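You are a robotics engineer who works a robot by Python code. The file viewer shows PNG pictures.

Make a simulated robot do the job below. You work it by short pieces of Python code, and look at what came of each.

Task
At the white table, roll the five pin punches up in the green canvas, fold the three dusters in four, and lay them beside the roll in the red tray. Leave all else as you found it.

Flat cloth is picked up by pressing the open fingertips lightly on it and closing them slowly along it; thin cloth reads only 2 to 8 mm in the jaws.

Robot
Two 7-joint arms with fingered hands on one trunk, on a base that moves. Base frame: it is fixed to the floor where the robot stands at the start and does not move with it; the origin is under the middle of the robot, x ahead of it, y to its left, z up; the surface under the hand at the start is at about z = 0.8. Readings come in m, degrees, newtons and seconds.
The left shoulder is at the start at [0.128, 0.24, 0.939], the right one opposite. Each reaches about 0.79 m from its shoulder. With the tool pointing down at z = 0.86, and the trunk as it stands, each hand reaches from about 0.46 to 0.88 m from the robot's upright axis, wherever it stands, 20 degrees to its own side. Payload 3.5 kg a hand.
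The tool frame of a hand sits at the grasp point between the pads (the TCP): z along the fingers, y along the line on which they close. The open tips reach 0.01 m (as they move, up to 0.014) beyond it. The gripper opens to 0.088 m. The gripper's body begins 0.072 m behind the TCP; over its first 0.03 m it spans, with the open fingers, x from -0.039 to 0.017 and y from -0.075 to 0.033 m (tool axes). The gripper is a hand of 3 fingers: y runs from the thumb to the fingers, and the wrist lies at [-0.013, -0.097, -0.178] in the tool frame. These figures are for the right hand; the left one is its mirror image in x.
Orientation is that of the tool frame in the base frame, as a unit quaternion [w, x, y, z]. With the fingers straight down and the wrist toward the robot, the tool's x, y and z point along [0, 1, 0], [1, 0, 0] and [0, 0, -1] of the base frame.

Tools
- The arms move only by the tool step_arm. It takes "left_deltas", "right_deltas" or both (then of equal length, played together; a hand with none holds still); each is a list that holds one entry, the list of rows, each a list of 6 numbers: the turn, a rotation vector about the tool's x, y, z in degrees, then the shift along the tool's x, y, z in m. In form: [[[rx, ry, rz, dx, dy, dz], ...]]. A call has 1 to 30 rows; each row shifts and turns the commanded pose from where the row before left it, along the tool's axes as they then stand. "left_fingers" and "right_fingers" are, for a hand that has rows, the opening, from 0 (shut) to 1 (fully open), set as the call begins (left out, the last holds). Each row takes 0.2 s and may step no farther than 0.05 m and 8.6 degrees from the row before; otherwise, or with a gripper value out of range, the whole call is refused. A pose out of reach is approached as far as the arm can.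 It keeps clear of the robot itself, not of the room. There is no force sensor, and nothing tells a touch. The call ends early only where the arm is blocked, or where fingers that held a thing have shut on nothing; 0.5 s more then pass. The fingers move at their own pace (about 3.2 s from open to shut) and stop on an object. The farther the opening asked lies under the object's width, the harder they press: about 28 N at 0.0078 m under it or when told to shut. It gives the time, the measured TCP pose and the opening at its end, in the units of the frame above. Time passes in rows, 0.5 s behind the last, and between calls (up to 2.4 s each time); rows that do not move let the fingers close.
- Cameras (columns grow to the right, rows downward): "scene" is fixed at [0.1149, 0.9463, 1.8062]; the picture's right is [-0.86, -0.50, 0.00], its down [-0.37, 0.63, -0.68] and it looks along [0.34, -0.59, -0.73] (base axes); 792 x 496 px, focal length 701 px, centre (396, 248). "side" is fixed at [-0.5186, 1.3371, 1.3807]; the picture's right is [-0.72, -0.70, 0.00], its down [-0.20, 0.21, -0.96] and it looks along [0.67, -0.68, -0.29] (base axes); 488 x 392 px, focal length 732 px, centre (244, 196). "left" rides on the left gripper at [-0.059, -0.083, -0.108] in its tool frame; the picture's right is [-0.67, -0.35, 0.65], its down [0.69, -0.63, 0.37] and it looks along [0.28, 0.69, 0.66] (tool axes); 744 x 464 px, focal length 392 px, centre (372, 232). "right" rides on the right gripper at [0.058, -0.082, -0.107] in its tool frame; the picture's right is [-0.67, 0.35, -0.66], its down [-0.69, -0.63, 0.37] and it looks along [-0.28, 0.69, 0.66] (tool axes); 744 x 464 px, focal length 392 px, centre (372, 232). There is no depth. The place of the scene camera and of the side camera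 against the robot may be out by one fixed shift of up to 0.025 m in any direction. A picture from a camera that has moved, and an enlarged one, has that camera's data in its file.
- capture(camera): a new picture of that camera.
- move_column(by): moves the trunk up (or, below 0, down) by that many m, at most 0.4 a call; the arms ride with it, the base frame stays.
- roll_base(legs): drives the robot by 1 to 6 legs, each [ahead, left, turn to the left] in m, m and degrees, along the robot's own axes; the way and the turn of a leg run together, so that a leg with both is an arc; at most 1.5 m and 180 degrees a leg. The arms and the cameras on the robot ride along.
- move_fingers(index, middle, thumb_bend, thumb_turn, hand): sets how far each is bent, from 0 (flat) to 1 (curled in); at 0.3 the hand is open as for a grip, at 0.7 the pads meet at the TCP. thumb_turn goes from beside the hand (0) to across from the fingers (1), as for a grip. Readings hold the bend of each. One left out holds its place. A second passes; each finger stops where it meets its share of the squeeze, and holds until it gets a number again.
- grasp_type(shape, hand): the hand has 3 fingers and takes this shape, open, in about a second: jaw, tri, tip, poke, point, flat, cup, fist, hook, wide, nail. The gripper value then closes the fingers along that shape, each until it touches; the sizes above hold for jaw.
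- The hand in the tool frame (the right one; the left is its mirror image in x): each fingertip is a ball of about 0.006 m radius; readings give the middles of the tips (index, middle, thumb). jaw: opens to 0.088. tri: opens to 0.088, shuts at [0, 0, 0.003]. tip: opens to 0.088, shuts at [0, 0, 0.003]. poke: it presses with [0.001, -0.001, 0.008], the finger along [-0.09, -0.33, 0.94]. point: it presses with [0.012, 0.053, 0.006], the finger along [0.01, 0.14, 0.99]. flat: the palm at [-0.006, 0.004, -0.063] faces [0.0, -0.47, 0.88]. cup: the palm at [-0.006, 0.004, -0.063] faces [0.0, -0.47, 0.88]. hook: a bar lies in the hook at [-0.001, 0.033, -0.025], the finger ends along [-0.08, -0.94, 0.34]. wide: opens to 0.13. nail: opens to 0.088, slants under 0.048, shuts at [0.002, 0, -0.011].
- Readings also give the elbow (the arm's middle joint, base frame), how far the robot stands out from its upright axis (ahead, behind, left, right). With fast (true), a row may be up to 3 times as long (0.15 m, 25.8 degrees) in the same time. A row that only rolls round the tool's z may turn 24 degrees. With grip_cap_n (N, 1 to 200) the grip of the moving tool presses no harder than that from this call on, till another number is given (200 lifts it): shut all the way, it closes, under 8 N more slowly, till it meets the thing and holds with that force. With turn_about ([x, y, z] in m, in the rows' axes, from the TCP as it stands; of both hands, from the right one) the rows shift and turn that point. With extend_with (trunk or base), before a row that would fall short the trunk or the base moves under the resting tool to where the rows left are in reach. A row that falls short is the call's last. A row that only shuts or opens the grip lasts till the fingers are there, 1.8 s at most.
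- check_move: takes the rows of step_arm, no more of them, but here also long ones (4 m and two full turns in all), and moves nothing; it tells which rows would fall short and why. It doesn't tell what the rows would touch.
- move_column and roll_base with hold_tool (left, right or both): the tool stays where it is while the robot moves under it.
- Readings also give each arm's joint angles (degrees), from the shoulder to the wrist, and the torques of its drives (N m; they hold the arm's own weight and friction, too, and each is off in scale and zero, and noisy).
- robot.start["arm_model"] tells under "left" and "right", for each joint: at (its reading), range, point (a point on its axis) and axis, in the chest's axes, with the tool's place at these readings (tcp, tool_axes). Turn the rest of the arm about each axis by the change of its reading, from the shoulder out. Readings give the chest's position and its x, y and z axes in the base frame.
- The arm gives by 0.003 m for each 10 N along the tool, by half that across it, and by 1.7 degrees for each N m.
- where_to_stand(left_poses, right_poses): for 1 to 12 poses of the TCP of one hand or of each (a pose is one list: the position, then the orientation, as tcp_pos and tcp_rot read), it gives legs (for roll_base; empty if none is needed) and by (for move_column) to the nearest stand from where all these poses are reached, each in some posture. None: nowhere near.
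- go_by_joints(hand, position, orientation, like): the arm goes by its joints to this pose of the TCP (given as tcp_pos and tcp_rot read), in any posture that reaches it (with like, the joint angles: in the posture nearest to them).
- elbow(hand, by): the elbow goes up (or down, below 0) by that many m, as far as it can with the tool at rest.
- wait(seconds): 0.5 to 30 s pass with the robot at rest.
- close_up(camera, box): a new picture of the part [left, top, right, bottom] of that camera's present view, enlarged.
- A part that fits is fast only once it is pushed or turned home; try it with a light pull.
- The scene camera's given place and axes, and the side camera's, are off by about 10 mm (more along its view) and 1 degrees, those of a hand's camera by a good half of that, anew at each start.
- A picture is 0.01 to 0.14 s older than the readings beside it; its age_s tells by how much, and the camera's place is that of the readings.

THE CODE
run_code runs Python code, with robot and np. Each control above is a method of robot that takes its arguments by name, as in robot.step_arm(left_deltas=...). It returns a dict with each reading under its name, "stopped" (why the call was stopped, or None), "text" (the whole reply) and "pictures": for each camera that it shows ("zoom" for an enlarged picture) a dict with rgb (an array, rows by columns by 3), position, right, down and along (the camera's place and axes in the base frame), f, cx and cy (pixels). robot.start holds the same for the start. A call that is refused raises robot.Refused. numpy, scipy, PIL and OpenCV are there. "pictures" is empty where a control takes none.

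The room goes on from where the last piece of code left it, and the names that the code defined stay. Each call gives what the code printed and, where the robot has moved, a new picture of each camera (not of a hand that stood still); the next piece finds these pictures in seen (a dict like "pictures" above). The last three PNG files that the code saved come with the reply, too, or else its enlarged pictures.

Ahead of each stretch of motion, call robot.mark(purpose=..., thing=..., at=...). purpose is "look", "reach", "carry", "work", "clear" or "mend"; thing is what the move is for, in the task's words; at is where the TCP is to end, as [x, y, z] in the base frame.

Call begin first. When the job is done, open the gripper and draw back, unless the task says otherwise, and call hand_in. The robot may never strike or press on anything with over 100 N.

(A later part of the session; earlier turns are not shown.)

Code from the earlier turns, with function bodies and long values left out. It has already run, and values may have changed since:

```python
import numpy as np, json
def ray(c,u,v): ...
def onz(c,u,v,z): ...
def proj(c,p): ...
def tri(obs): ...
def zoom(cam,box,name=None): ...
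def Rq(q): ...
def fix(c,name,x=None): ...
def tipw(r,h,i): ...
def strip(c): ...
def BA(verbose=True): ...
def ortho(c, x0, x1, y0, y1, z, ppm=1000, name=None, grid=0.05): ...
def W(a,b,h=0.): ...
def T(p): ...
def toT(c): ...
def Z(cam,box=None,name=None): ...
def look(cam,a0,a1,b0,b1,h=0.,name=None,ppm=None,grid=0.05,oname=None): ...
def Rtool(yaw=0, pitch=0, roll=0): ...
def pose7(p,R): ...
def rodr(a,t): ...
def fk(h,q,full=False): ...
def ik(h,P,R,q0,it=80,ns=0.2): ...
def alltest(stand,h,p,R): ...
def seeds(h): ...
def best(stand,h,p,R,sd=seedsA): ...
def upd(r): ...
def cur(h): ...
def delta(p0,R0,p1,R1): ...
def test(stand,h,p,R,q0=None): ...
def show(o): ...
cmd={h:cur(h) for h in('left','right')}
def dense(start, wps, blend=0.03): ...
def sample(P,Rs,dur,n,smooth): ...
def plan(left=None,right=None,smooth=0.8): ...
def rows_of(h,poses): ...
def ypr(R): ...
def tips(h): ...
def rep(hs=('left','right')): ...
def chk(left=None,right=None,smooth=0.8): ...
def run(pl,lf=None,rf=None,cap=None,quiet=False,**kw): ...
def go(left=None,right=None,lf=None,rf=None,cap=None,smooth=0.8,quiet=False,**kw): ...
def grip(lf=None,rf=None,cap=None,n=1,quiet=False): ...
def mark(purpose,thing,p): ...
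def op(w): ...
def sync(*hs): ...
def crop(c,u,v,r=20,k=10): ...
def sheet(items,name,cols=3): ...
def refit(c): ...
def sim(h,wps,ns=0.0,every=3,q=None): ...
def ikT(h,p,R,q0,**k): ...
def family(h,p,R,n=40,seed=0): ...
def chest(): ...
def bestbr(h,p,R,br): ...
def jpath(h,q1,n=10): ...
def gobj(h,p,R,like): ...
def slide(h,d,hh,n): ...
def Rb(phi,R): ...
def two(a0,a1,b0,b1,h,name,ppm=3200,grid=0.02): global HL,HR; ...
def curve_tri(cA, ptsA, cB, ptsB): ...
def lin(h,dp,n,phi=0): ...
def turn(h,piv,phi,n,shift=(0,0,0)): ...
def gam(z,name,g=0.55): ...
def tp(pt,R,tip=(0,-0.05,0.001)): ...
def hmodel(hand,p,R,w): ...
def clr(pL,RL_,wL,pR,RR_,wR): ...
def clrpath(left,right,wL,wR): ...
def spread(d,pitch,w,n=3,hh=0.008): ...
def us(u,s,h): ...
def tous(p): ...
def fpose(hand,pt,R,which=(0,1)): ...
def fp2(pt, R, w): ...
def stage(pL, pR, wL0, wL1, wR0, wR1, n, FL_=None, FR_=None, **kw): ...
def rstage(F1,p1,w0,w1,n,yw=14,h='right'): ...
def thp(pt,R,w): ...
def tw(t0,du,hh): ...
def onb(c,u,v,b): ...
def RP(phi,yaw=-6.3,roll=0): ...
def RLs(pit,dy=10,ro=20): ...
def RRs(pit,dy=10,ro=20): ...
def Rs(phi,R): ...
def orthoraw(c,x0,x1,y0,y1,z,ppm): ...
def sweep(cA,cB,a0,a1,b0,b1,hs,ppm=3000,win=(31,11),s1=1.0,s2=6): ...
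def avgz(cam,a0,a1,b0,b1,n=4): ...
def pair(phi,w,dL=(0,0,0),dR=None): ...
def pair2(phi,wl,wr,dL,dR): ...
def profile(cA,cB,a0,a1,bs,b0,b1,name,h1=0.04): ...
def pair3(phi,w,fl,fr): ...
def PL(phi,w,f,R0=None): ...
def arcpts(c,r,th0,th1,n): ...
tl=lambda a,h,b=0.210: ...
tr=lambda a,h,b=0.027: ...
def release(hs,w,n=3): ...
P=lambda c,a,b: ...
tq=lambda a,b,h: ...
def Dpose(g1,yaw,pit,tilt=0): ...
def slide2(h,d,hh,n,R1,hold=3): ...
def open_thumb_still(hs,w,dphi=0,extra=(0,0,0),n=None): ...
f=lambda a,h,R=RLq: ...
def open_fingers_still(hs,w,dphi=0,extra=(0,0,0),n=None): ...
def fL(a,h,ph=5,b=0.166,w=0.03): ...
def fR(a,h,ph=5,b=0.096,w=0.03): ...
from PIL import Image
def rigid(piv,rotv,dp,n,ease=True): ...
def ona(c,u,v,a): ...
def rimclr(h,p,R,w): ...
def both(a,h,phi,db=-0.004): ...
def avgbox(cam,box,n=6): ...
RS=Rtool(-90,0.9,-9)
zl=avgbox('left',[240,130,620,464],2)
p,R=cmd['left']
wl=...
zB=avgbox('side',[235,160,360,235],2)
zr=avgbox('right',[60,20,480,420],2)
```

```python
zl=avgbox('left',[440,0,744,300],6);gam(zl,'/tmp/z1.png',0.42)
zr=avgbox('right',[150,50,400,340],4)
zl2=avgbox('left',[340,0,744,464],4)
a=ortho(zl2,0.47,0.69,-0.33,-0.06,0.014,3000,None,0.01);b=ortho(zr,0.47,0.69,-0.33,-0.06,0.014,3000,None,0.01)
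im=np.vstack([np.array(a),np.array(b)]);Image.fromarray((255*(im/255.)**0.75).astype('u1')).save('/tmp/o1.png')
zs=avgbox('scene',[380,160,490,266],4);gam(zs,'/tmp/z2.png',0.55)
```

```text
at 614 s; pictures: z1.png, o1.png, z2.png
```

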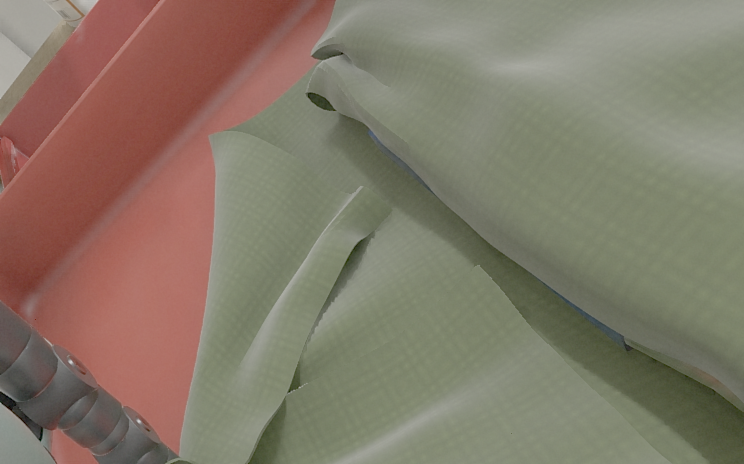

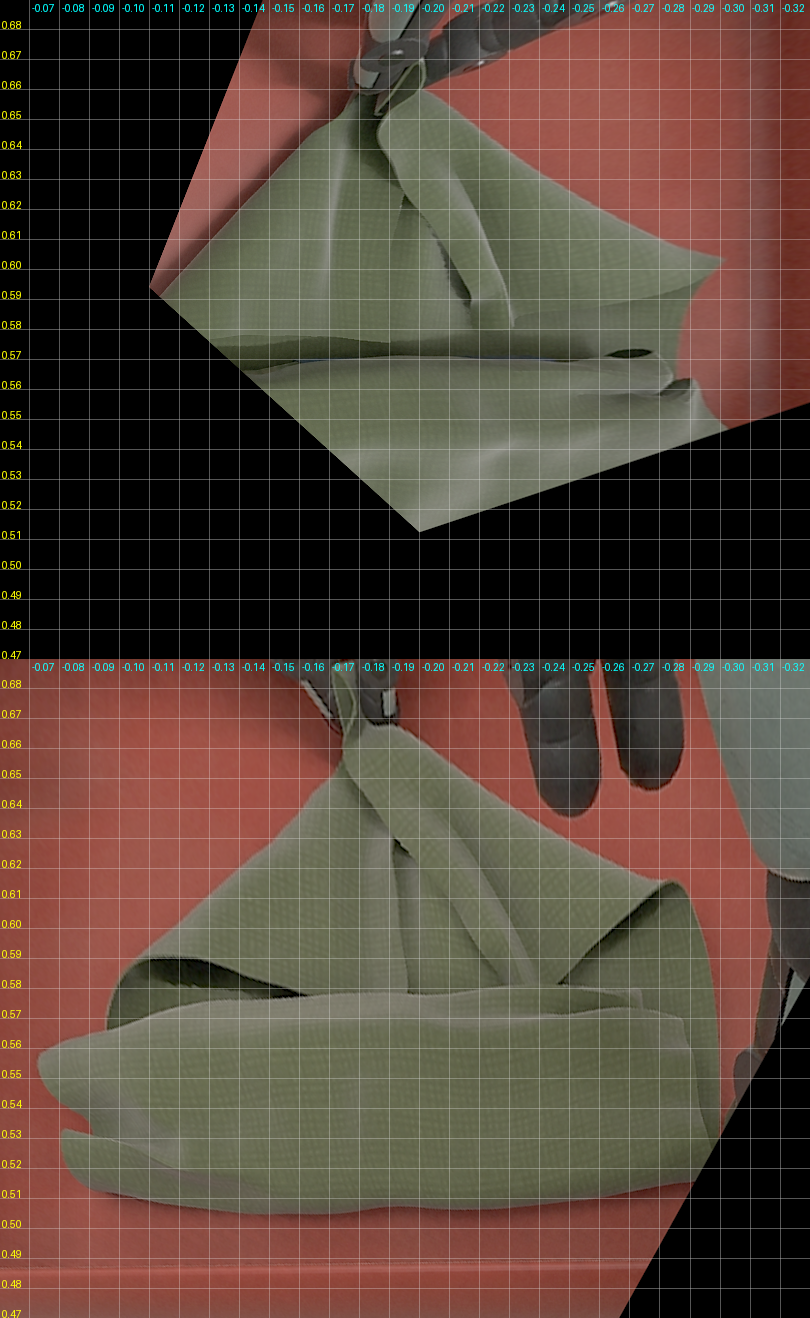

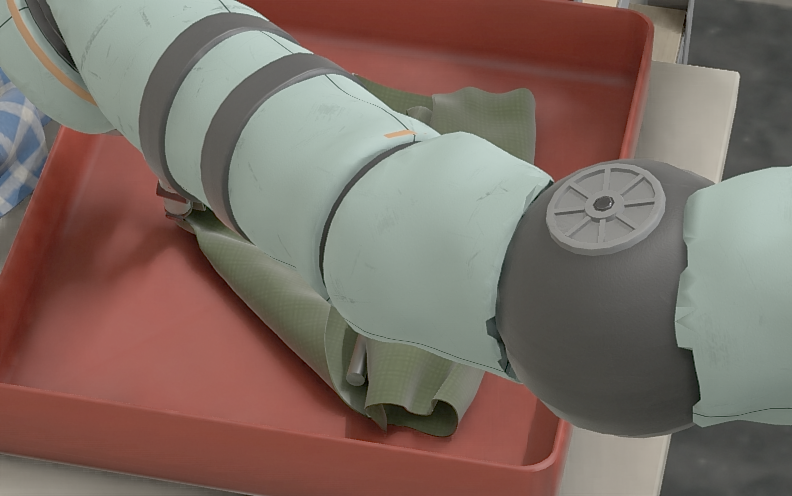

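```python
mark('work','outer flap of the canvas',(0.489,-0.187,0.02))
wl=[((0.646,-0.187,0.062),Rtool(-86,1,-4),0.008),((0.612,-0.187,0.096),Rtool(-88,1,-10),0.009),((0.567,-0.187,0.111),Rtool(-90,1,-18),0.009),((0.532,-0.187,0.104),Rtool(-90,1,-25),0.008)]
chk(wl)
go(wl)
zB=avgbox('side',[255,150,365,235],2);gam(zB,'/tmp/z3.png',0.6)
zr=avgbox('right',[60,20,480,420],2);gam(zr,'/tmp/z2.png',0.6)
```

```text
22 rows: every row is in reach
left fingertips at the last pose, as now bent (base frame): [[0.562, -0.035, 0.902], [0.589, -0.022, 0.945], [0.56, -0.024, 0.901]]
left p [ 0.5324 -0.1874  0.1044] ypr [-89.9   1.  -24.9] off [ 0.4 -0.4  0.4] w 0.0 el [0.43 0.13 0.29] q [ 82  34 -70  74 145 -81 -13]
    tips [[0.5302, -0.1903, 0.1021], [0.5588, -0.1845, 0.1451], [0.5314, -0.1785, 0.1016]] bend [0.7, 1.0, 0.7, 1.0]
at 618 s; pictures: scene, left, side, z3.png, z2.png
```

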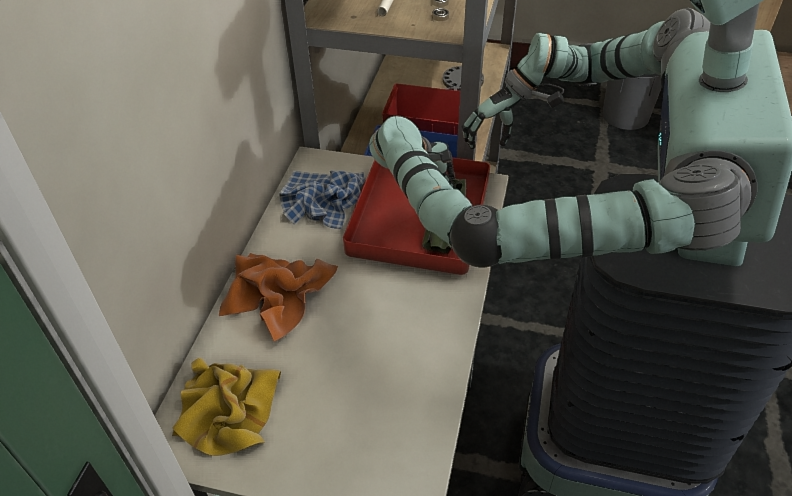

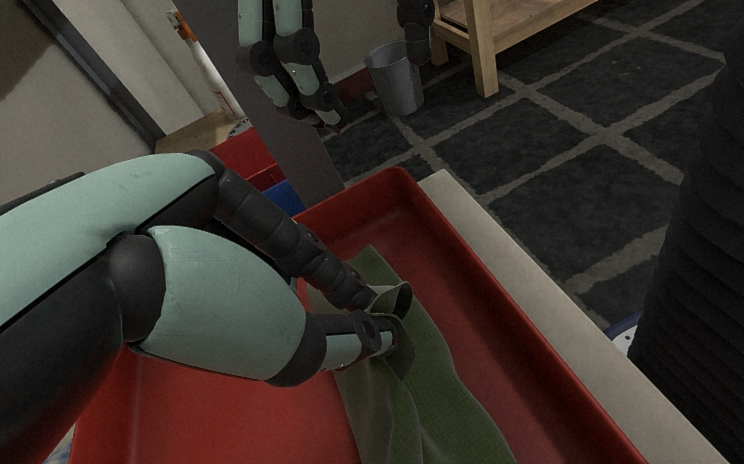

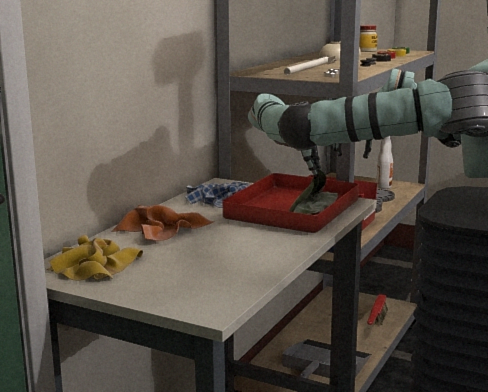

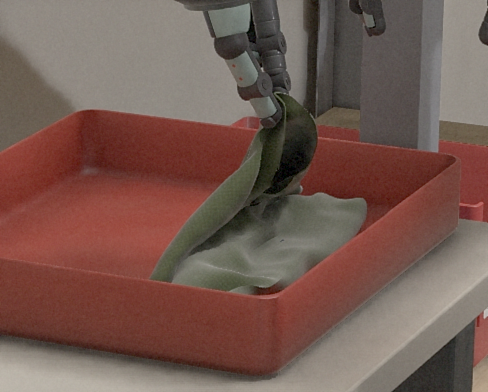

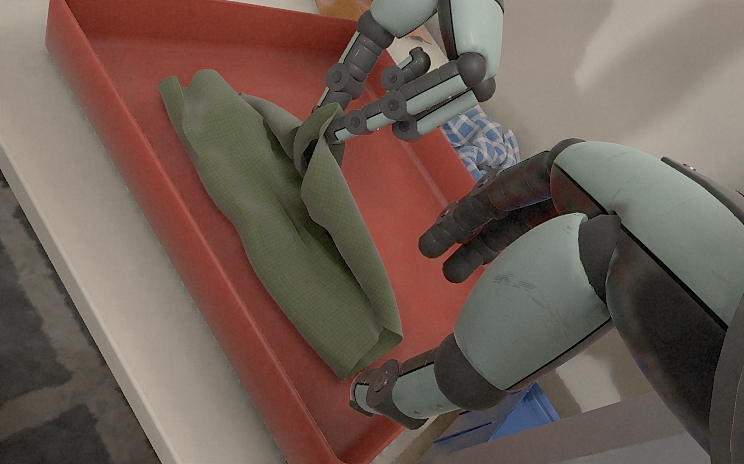

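```python
zB=avgbox('side',[280,165,350,222],6);gam(zB,'/tmp/z1.png',0.5)
zr=avgbox('right',[170,70,390,330],6);gam(zr,'/tmp/z2.png',0.5)
zs=avgbox('scene',[400,170,490,266],4);gam(zs,'/tmp/z3.png',0.5)
```

```text
at 618 s; pictures: z1.png, z2.png, z3.png
```

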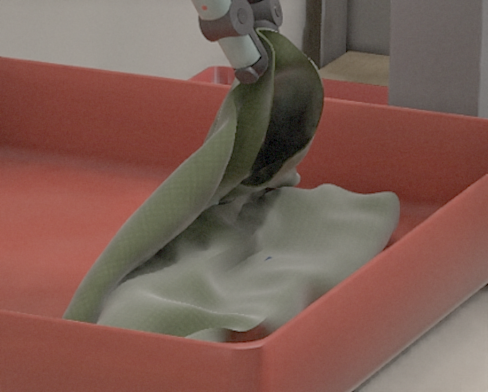

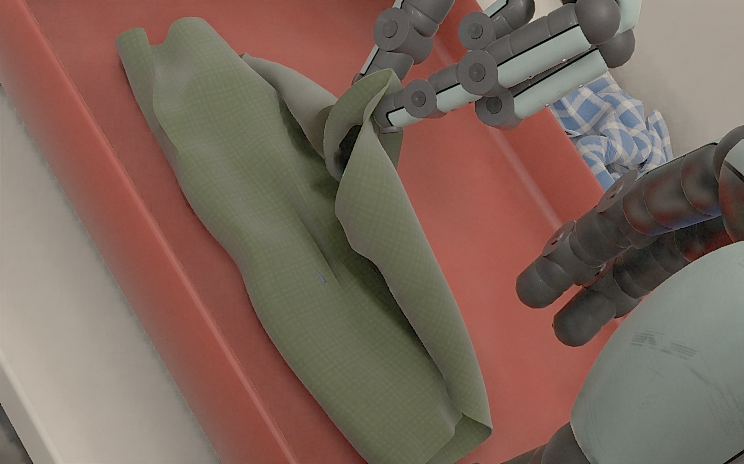

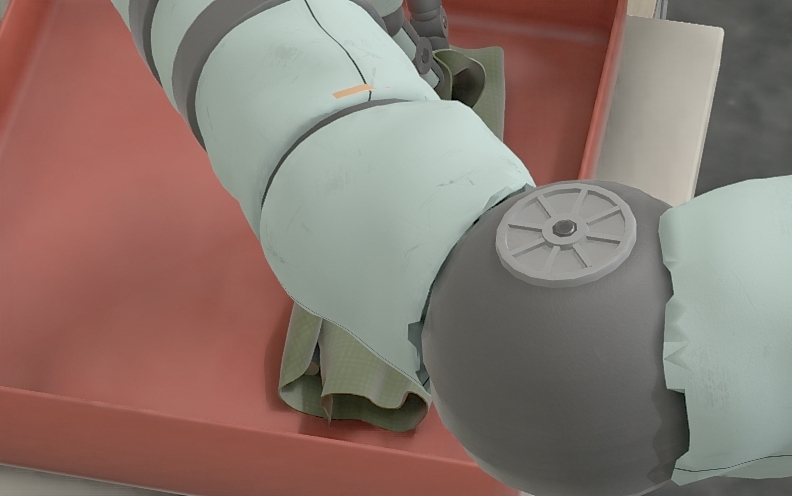

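```python
mark('mend','outer flap of the canvas',(0.662,-0.187,0.02))
wl=[((0.565,-0.187,0.098),Rtool(-90,1,-18),0.009),((0.61,-0.187,0.083),Rtool(-88,1,-10),0.009),((0.643,-0.187,0.052),Rtool(-86,1,-6),0.009),((0.658,-0.187,0.02),Rtool(-85,1,-4),0.007)]
go(wl)
zB=avgbox('side',[235,160,360,235],2);gam(zB,'/tmp/z3.png',0.6)
zr=avgbox('right',[120,20,480,360],3);gam(zr,'/tmp/z2.png',0.6)
zl=avgbox('left',[340,0,744,464],3);gam(zl,'/tmp/z1.png',0.5)
```

```text
left p [ 0.6588 -0.1881  0.0191] ypr [-85.3   0.9  -4.2] off [ 0.8 -1.1 -0.9] w 0.0 el [0.43 0.06 0.25] q [ 81  18 -66  39 129 -72 -41]
    tips [[0.6578, -0.1911, 0.0161], [0.6689, -0.1844, 0.0665], [0.6582, -0.1792, 0.0162]] bend [0.7, 1.0, 0.7, 1.0]
at 623 s; pictures: scene, left, side, z3.png, z2.png, z1.png
```

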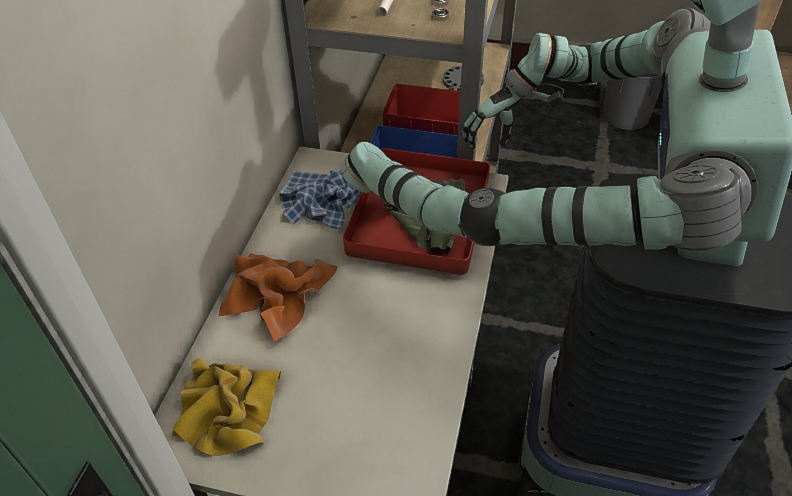

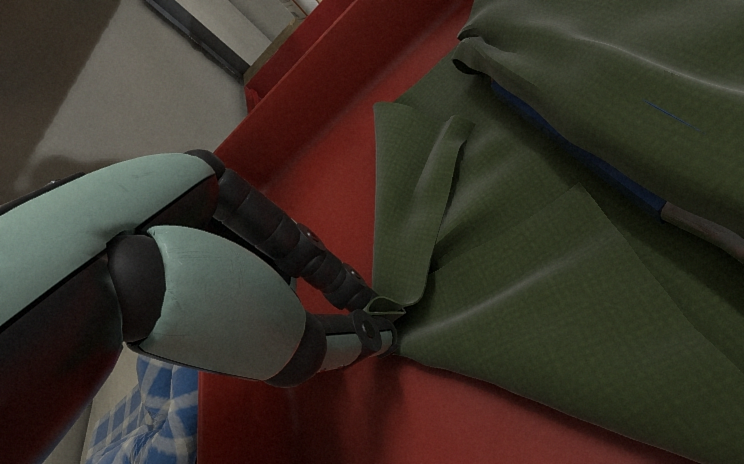

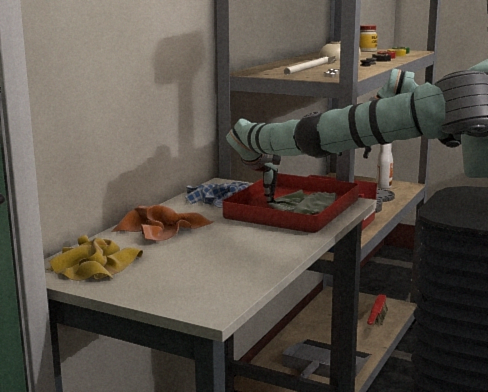

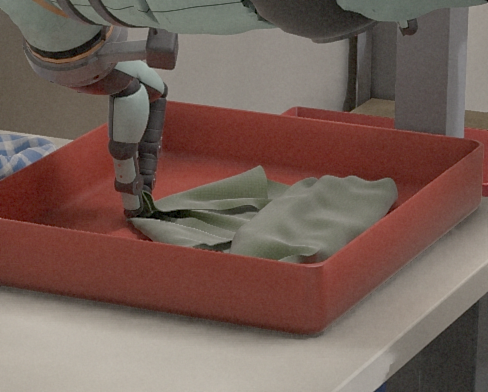

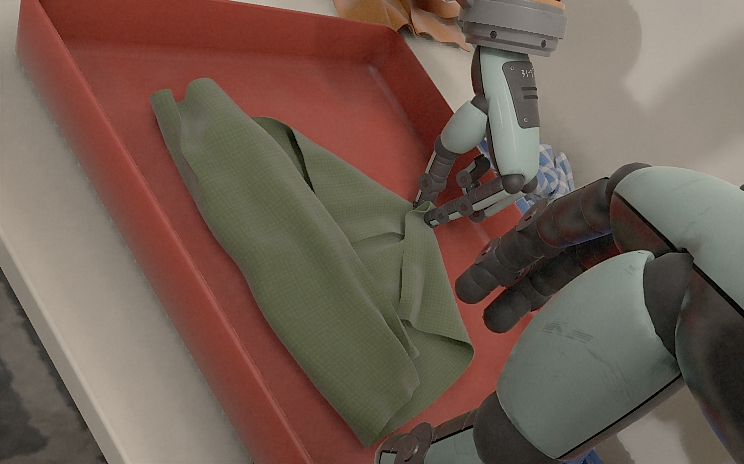

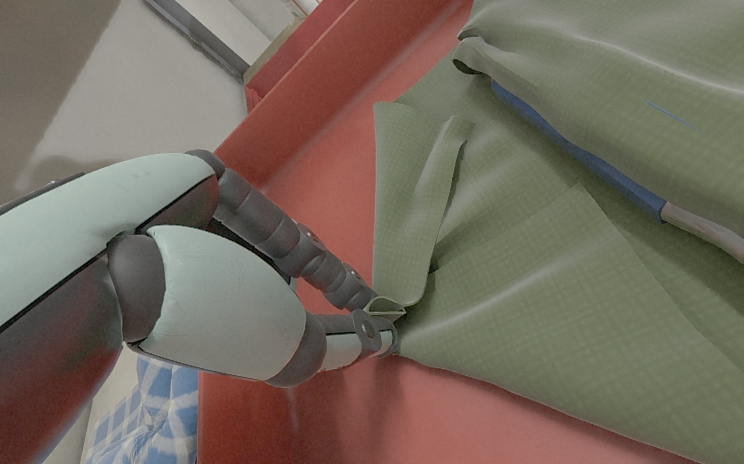

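```python
p,R=cmd['left']
try: run({'left':lin('left',(0.006,0,-0.002),5)},lf=op(0.028))
except RuntimeError as e: print(e)
go([((0.668,-0.187,0.035),Rtool(-85,1,0),0.005),((0.645,-0.17,0.06),Rtool(-80,1,0),0.01)])
zr=avgbox('right',[120,20,480,360],3);gam(zr,'/tmp/z2.png',0.6)
zl=avgbox('left',[240,0,744,464],3);gam(zl,'/tmp/z1.png',0.5)
a=ortho(zl,0.47,0.72,-0.34,-0.04,0.008,2700,None,0.02);b=ortho(zr,0.47,0.72,-0.34,-0.04,0.008,2700,None,0.02)
im=np.vstack([np.array(a),np.array(b)]);Image.fromarray((255*(im/255.)**0.8).astype('u1')).save('/tmp/o1.png')
```

```text
left p [ 0.6648 -0.1879  0.0178] ypr [-85.2   0.8  -4.1] off [ 0.8 -0.9 -0.2] w 0.0308 el [0.43 0.04 0.26] q [ 81  16 -65  34 130 -73 -43]
    tips [[0.6662, -0.2079, 0.0148], [0.6736, -0.182, 0.0563], [0.6629, -0.1675, 0.0164]] bend [0.57, 0.93, 0.56, 1.0]
left p [ 0.6451 -0.1709  0.0603] ypr [-80.2   1.1  -0.1] off [ 0.1 -0.9  0.3] w 0.0308 el [0.43 0.13 0.28] q [ 82  32 -72  65 121 -60 -25]
    tips [[0.6486, -0.1906, 0.0574], [0.6507, -0.1644, 0.0993], [0.6416, -0.1507, 0.0588]] bend [0.57, 0.93, 0.56, 1.0]
at 628 s; pictures: scene, left, side, z2.png, z1.png, o1.png
```

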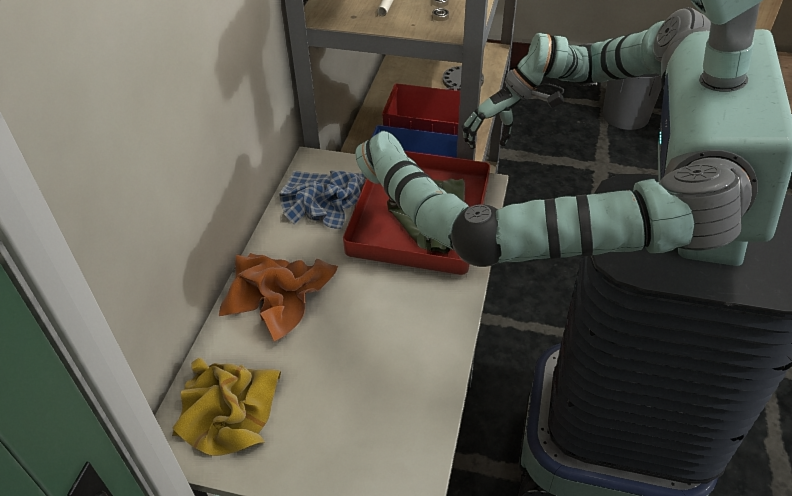

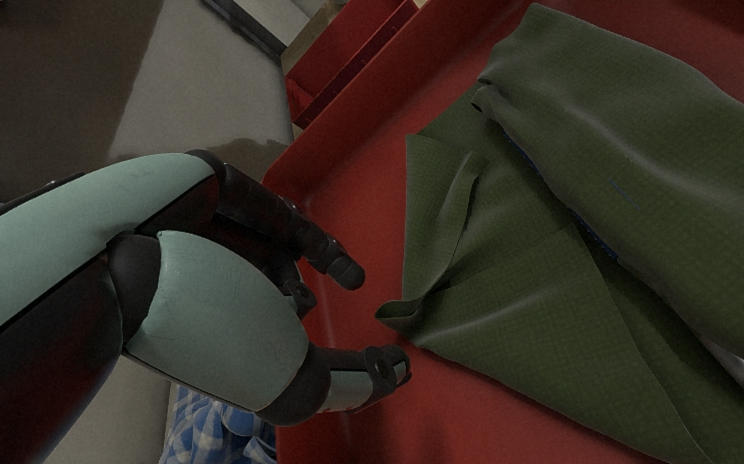

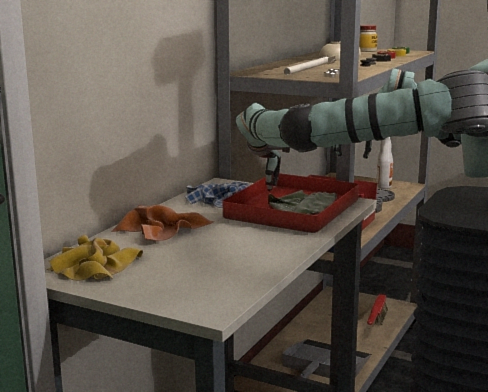

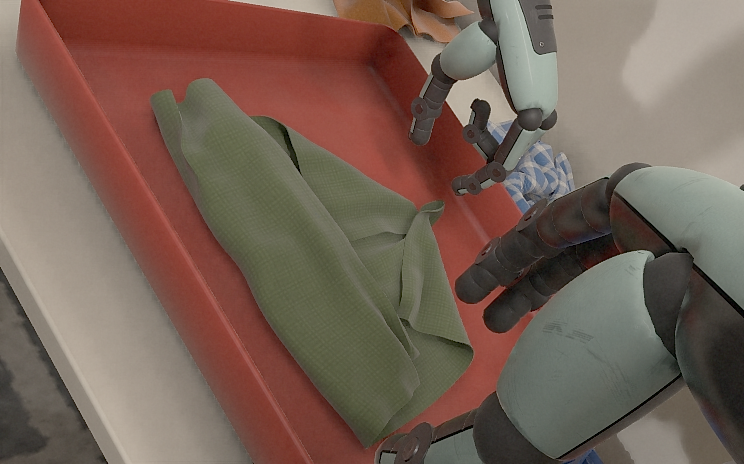

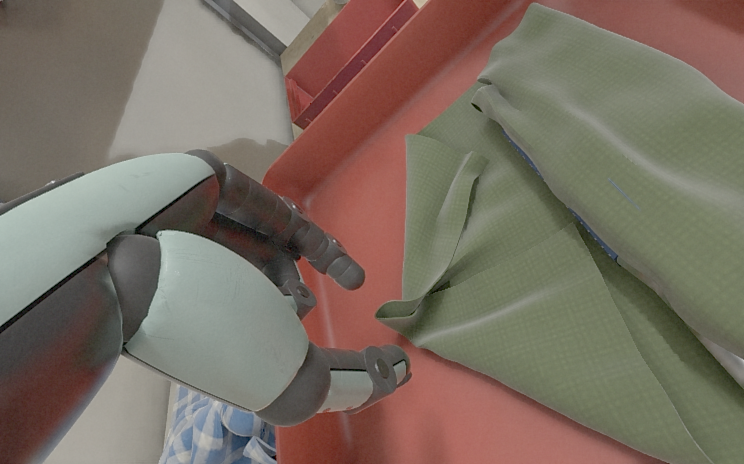

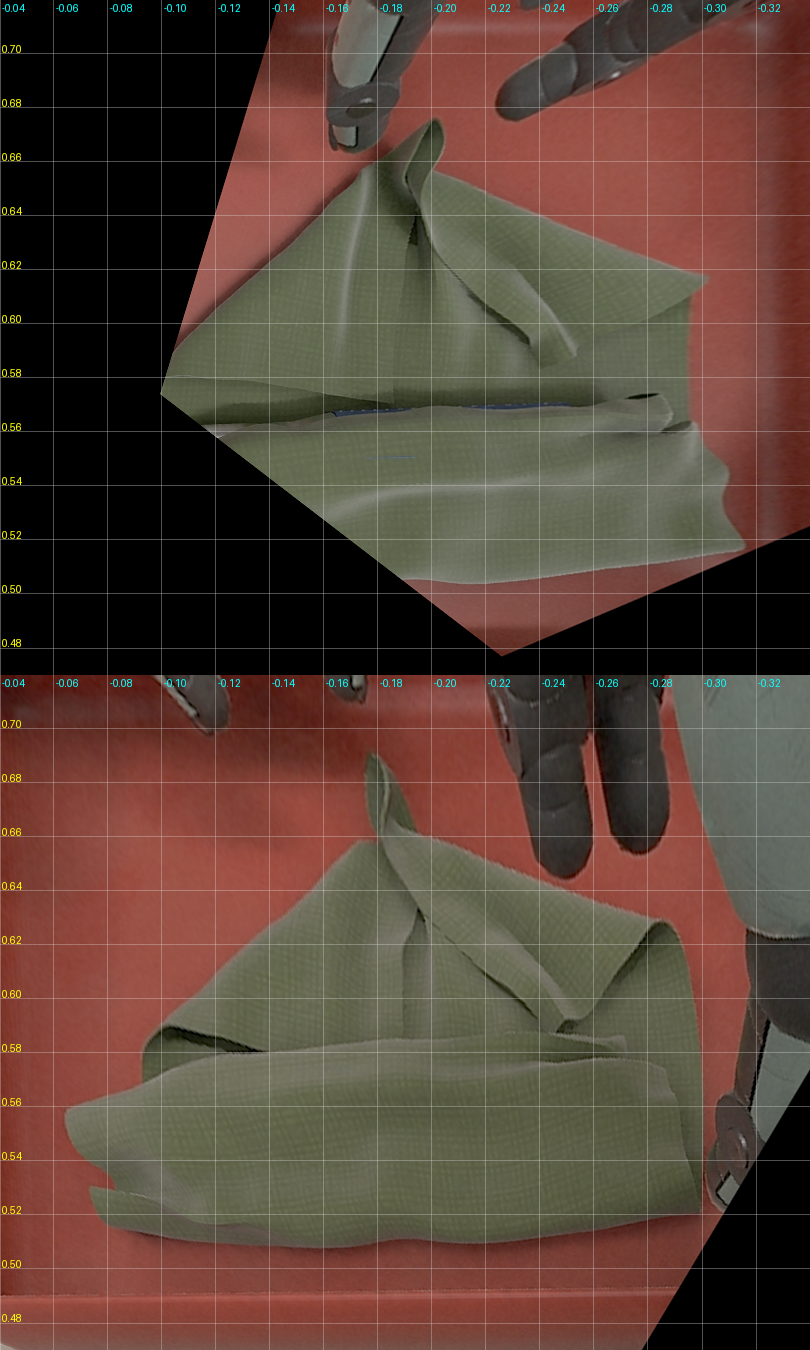

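```python
mark('mend','left corner of the canvas flap',(0.68,-0.09,0.02))
R1=Rtool(-75,0,0)
wl=[((0.60,-0.174,0.045),R1,0.008),((0.585,-0.174,0.028),R1,0.005),((0.584,-0.174,0.0145),R1,0.003)]
go(wl,lf=0,smooth=0.6)
wl=[((0.63,-0.135,0.0145),R1,0.006),((0.668,-0.10,0.0142),R1,0.005),((0.680,-0.09,0.018),R1,0.004),((0.684,-0.088,0.035),R1,0.006)]
print(rimclr('left',np.array(wl[2][0]),R1,0.0))
go(wl,smooth=0.6)
zr=avgbox('right',[120,20,480,360],3);gam(zr,'/tmp/z2.png',0.6)
zl=avgbox('left',[240,0,744,464],3)
a=ortho(zl,0.47,0.72,-0.34,-0.04,0.008,2700,None,0.02);b=ortho(zr,0.47,0.72,-0.34,-0.04,0.008,2700,None,0.02)
im=np.vstack([np.array(a),np.array(b)]);Image.fromarray((255*(im/255.)**0.8).astype('u1')).save('/tmp/o1.png')
```

```text
left p [ 0.5839 -0.1748  0.0145] ypr [-75.2   0.1  -0.1] off [-0.1 -0.8 -0. ] w 0.0 el [0.42 0.16 0.27] q [ 79  38 -81  84 102 -45  -6]
    tips [[0.5823, -0.1762, 0.0114], [0.5904, -0.1693, 0.0586], [0.5815, -0.1676, 0.0117]] bend [0.7, 0.97, 0.7, 1.0]
(np.float64(0.0111), 6)
left p [ 0.685  -0.0882  0.0347] ypr [-75.2   0.1  -0.1] off [ 1.  -0.2 -0.3] w 0.0 el [0.42 0.15 0.27] q [ 78  35 -68  55 125 -64 -34]
    tips [[0.6834, -0.0897, 0.0316], [0.6912, -0.0837, 0.0765], [0.6843, -0.0791, 0.0318]] bend [0.7, 0.94, 0.7, 1.0]
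at 640 s; pictures: scene, left, side, z2.png, o1.png
```

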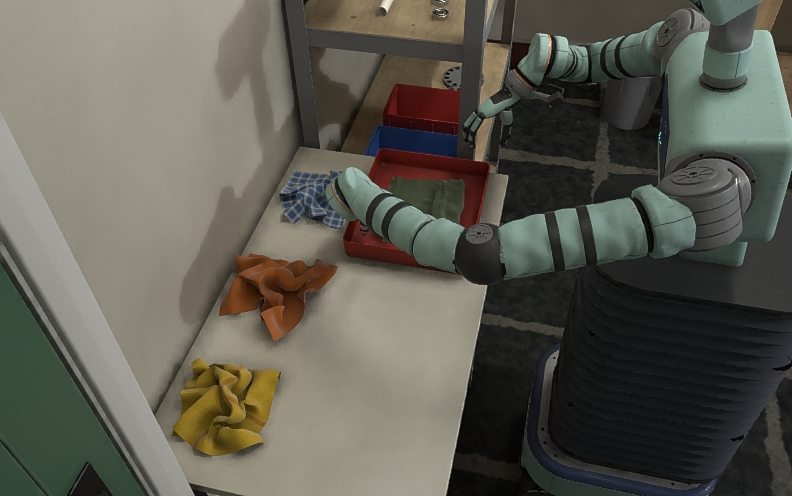

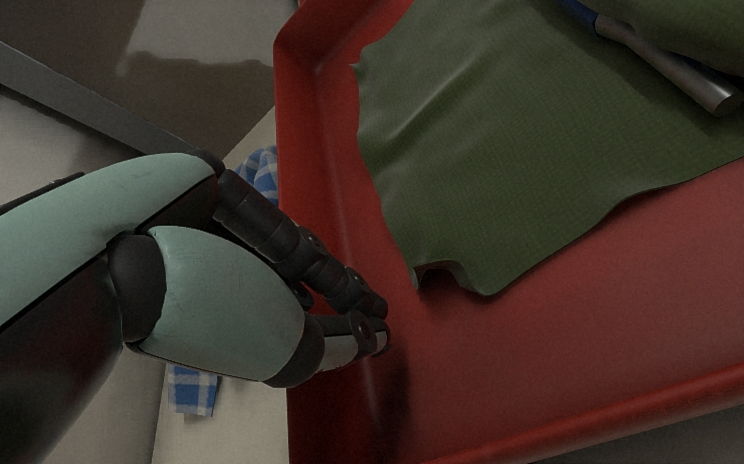

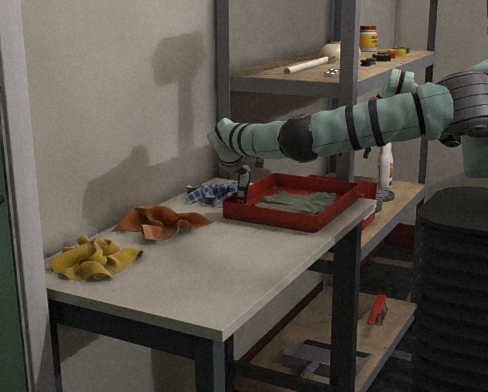

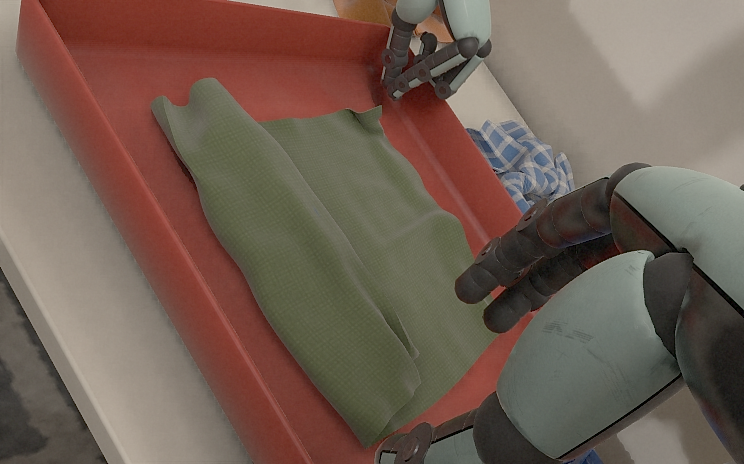

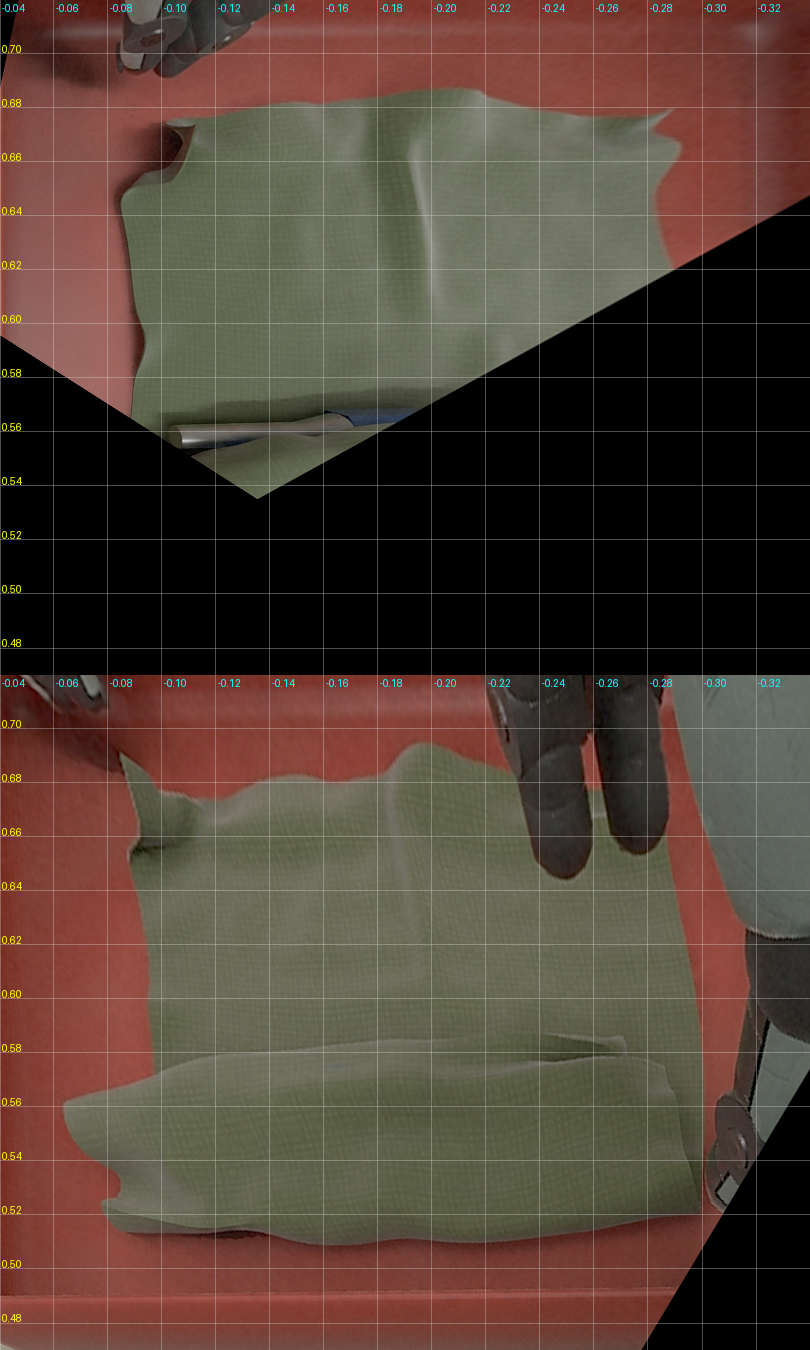

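```python
zl=avgbox('left',[350,200,560,340],4);gam(zl,'/tmp/z1.png',0.5)
zr=avgbox('right',[290,40,390,120],4);gam(zr,'/tmp/z2.png',0.6)
zB=avgbox('side',[240,180,310,225],4);gam(zB,'/tmp/z3.png',0.6)
```

```text
at 646 s; pictures: z1.png, z2.png, z3.png
```

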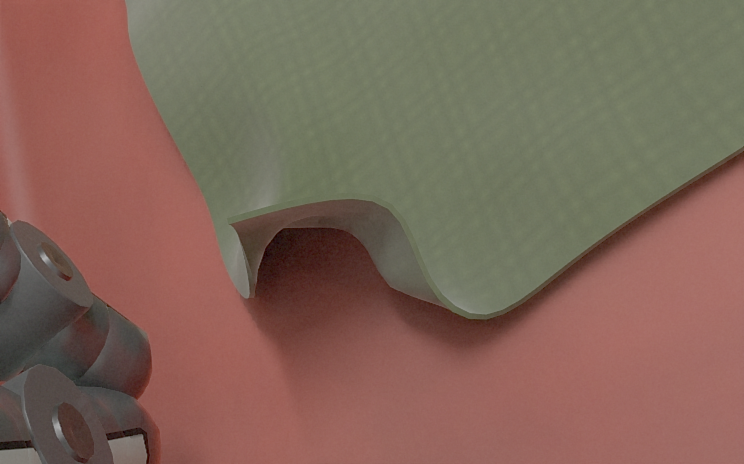

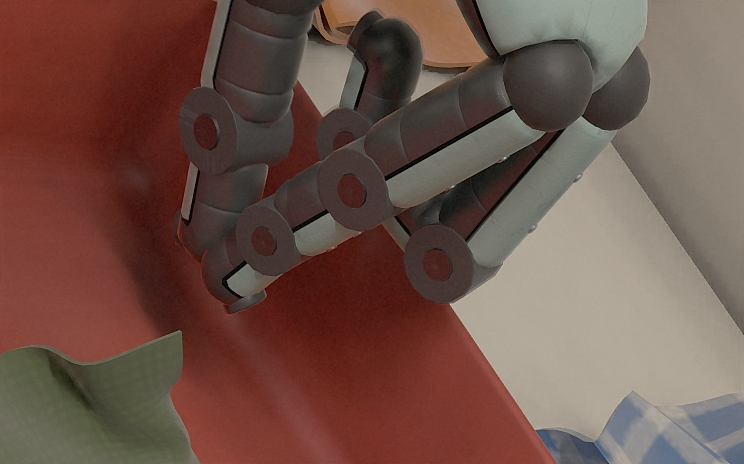

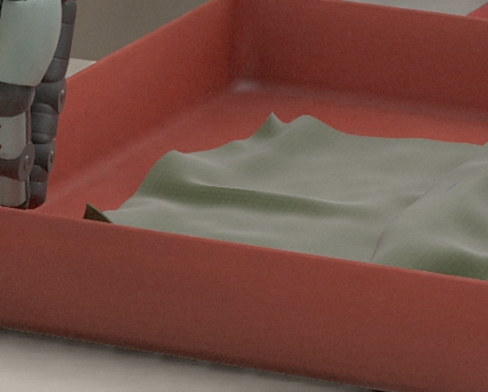

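```python
print(tri([(zl,231,222),(zr,181,331),(zB,86,204)]))
print(tri([(zl,385,207),(zr,85,365)]),tri([(zl,480,317),(zr,35,346)]),tri([(zl,250,297),(zr,170,392)]))
```

```text
(array([ 0.6644, -0.1006,  0.0273]), array([0.0011, 0.0005, 0.0008]))
(array([ 0.6503, -0.0988,  0.0164]), array([0.0006, 0.0006])) (array([ 0.6494, -0.0873,  0.0079]), array([0.0026, 0.0026])) (array([ 0.6733, -0.1005,  0.0108]), array([0.0008, 0.0008]))
at 646 s; pictures: none, as the robot has not moved
```

```python
mark('reach','left corner of the canvas flap',(0.662,-0.104,0.0155))
R1=Rtool(-85,0,0)
go([((0.679,-0.096,0.048),R1,0.006),((0.664,-0.104,0.046),R1,0.005),((0.662,-0.104,0.0152),R1,0.005)],lf=op(0.031),smooth=0.6)
zr=avgbox('right',[290,40,420,160],1);gam(zr,'/tmp/z2.png',0.6)
grip(lf=0,cap=7,n=2)
zr=avgbox('right',[290,40,420,160],1);gam(zr,'/tmp/z1.png',0.6)
```

```text
left p [ 0.6628 -0.1045  0.0147] ypr [-85.    0.1  -0. ] off [ 0.8 -0.5 -0.5] w 0.0319 el [0.42 0.14 0.25] q [ 76  32 -67  54 128 -68 -43]
    tips [[0.6645, -0.1256, 0.0118], [0.6695, -0.1018, 0.0543], [0.6612, -0.0832, 0.013]] bend [0.56, 0.93, 0.55, 1.0]
left p [ 0.6629 -0.1044  0.0148] ypr [-85.    0.1  -0. ] off [ 0.9 -0.4 -0.4] w 0.0 el [0.42 0.14 0.25] q [ 76  32 -67  54 128 -68 -43]
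    tips [[0.6584, -0.1014, 0.0144], [0.6697, -0.1005, 0.0609], [0.6679, -0.1, 0.0124]] bend [0.72, 0.98, 0.7, 1.0]
at 653 s; pictures: scene, left, side, z2.png, z1.png
```

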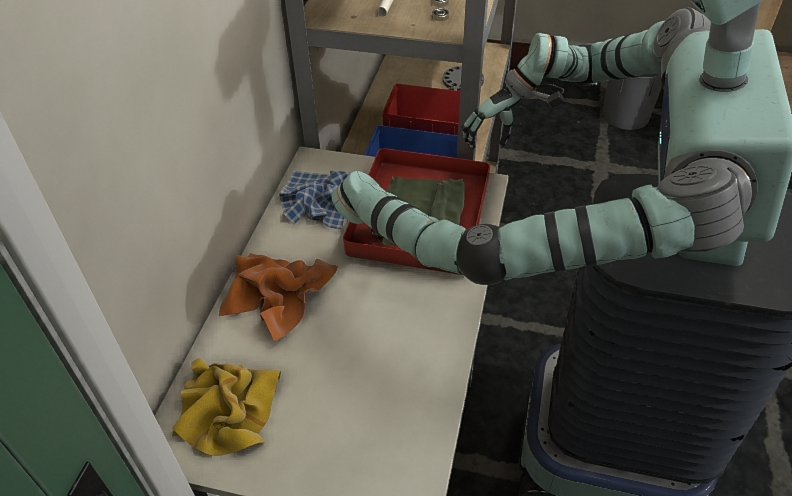

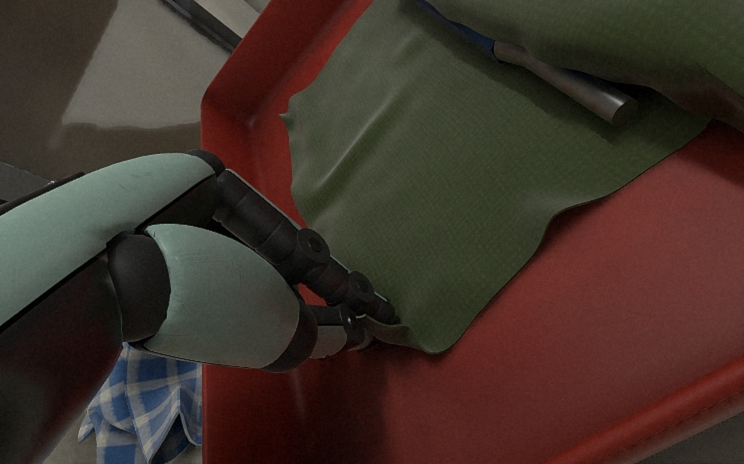

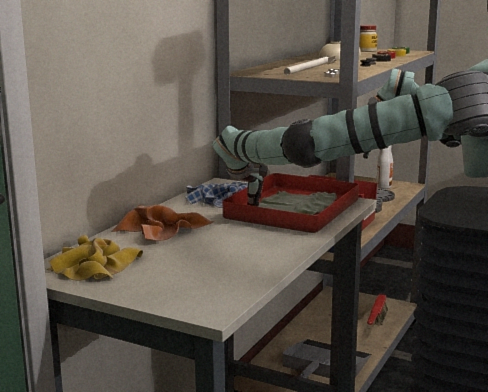

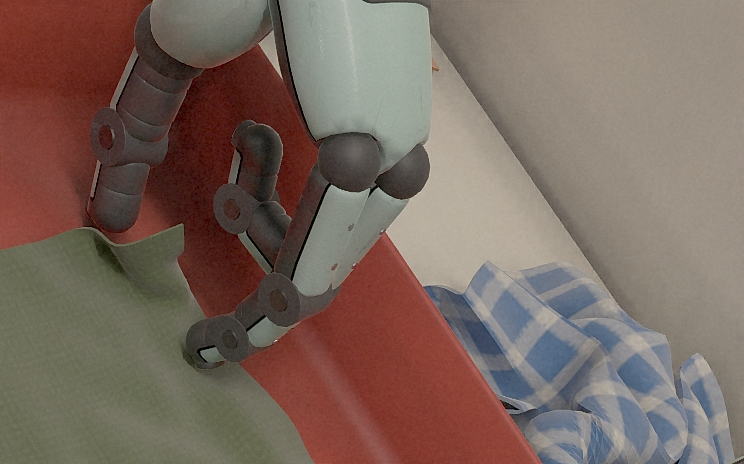

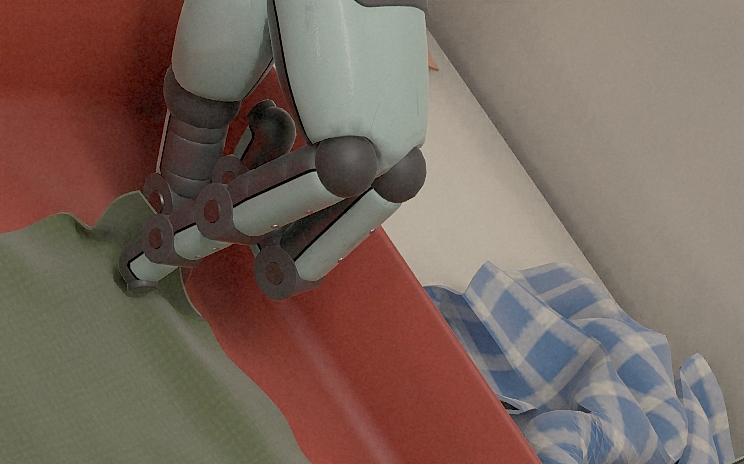

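```python
mark('work','outer flap of the canvas',(0.494,-0.102,0.026))
wl=[((0.652,-0.104,0.04),Rtool(-85,0,-2),0.005),((0.615,-0.104,0.075),Rtool(-85,0,-6),0.009),((0.565,-0.104,0.088),Rtool(-85,0,-10),0.009),((0.52,-0.103,0.07),Rtool(-85,0,-14),0.008)]
go(wl)
zB=avgbox('side',[235,160,360,235],2);gam(zB,'/tmp/z3.png',0.6)
zr=avgbox('right',[60,0,480,380],2);gam(zr,'/tmp/z2.png',0.6)
```

```text
left p [ 0.5203 -0.1035  0.0699] ypr [-85.1  -0.  -13.9] off [ 0.3 -0.5 -0.1] w 0.0 el [0.39 0.22 0.29] q [ 75  51 -71  94 130 -66 -16]
    tips [[0.5158, -0.0935, 0.073], [0.5386, -0.1004, 0.1164], [0.5274, -0.1048, 0.0685]] bend [0.75, 1.0, 0.7, 1.0]
at 658 s; pictures: scene, left, side, z3.png, z2.png
```

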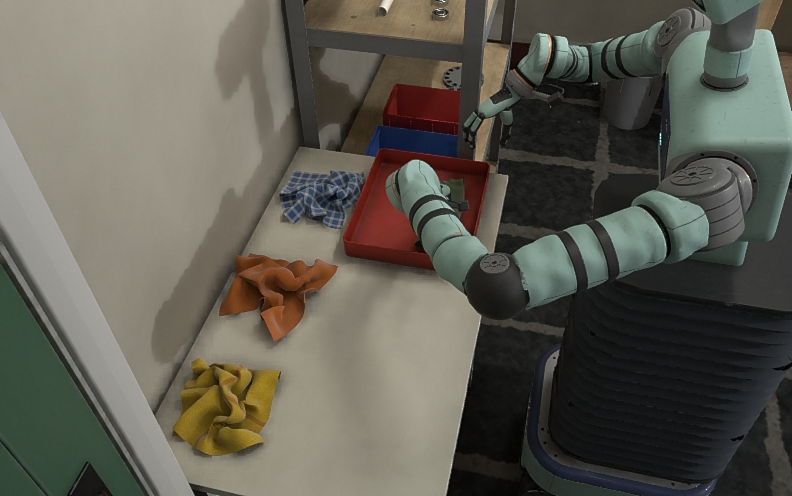

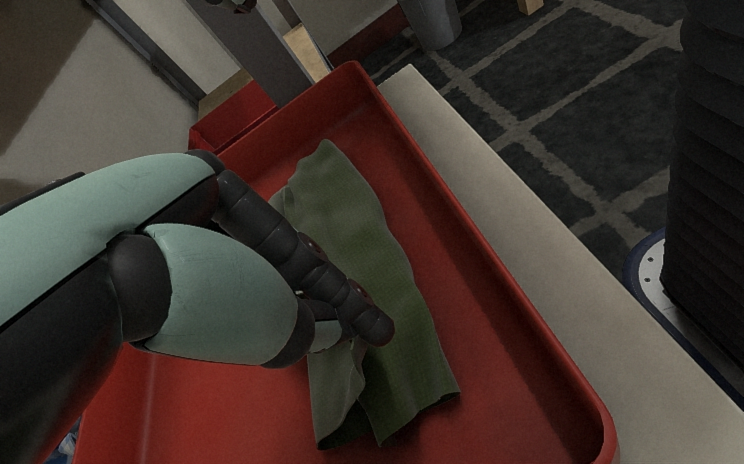

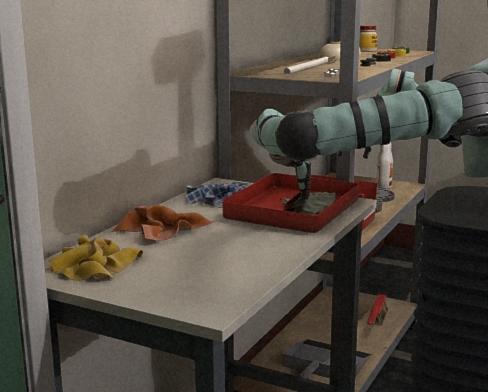

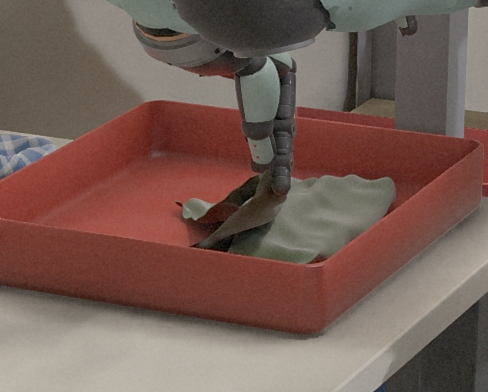

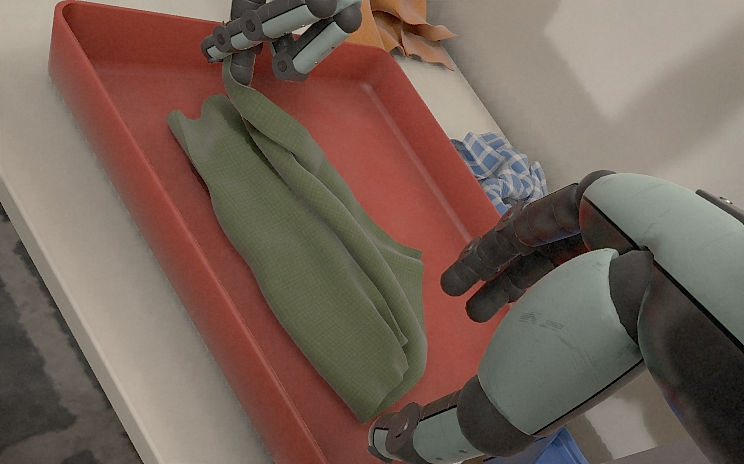

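```python
wl=[((0.499,-0.10,0.048),Rtool(-85,0,-16),0.006),((0.493,-0.098,0.024),Rtool(-85,0,-16),0.005)]
print(rimclr('left',np.array(wl[-1][0]),wl[-1][1],0.03))
go(wl)
zr=avgbox('right',[60,0,480,380],2);gam(zr,'/tmp/z2.png',0.6)
try: run({'left':lin('left',(0,0.002,0),5)},lf=op(0.022))
except RuntimeError as e: print(e)
zB=avgbox('side',[235,160,360,235],2);gam(zB,'/tmp/z3.png',0.6)
zr=avgbox('right',[60,0,480,380],2);gam(zr,'/tmp/z1.png',0.6)
```

```text
(np.float64(0.0073), 0)
left p [ 0.4936 -0.0981  0.0242] ypr [-85.2  -0.1 -15.9] off [ 0.6 -0.1  0.2] w 0.0 el [0.38 0.23 0.26] q [ 70  51 -74  97 126 -61 -18]
    tips [[0.4892, -0.0882, 0.0274], [0.5135, -0.095, 0.0701], [0.4991, -0.0994, 0.0227]] bend [0.75, 1.0, 0.7, 1.0]
left p [ 0.4932 -0.0967  0.0243] ypr [-85.2  -0.3 -15.9] off [ 0.2 -0.7  0.3] w 0.0236 el [0.38 0.23 0.26] q [ 70  51 -74  97 126 -61 -18]
    tips [[0.4935, -0.1141, 0.0213], [0.5106, -0.0925, 0.0611], [0.4909, -0.0788, 0.0218]] bend [0.59, 0.93, 0.6, 1.0]
at 663 s; pictures: scene, left, side, z2.png, z3.png, z1.png
```

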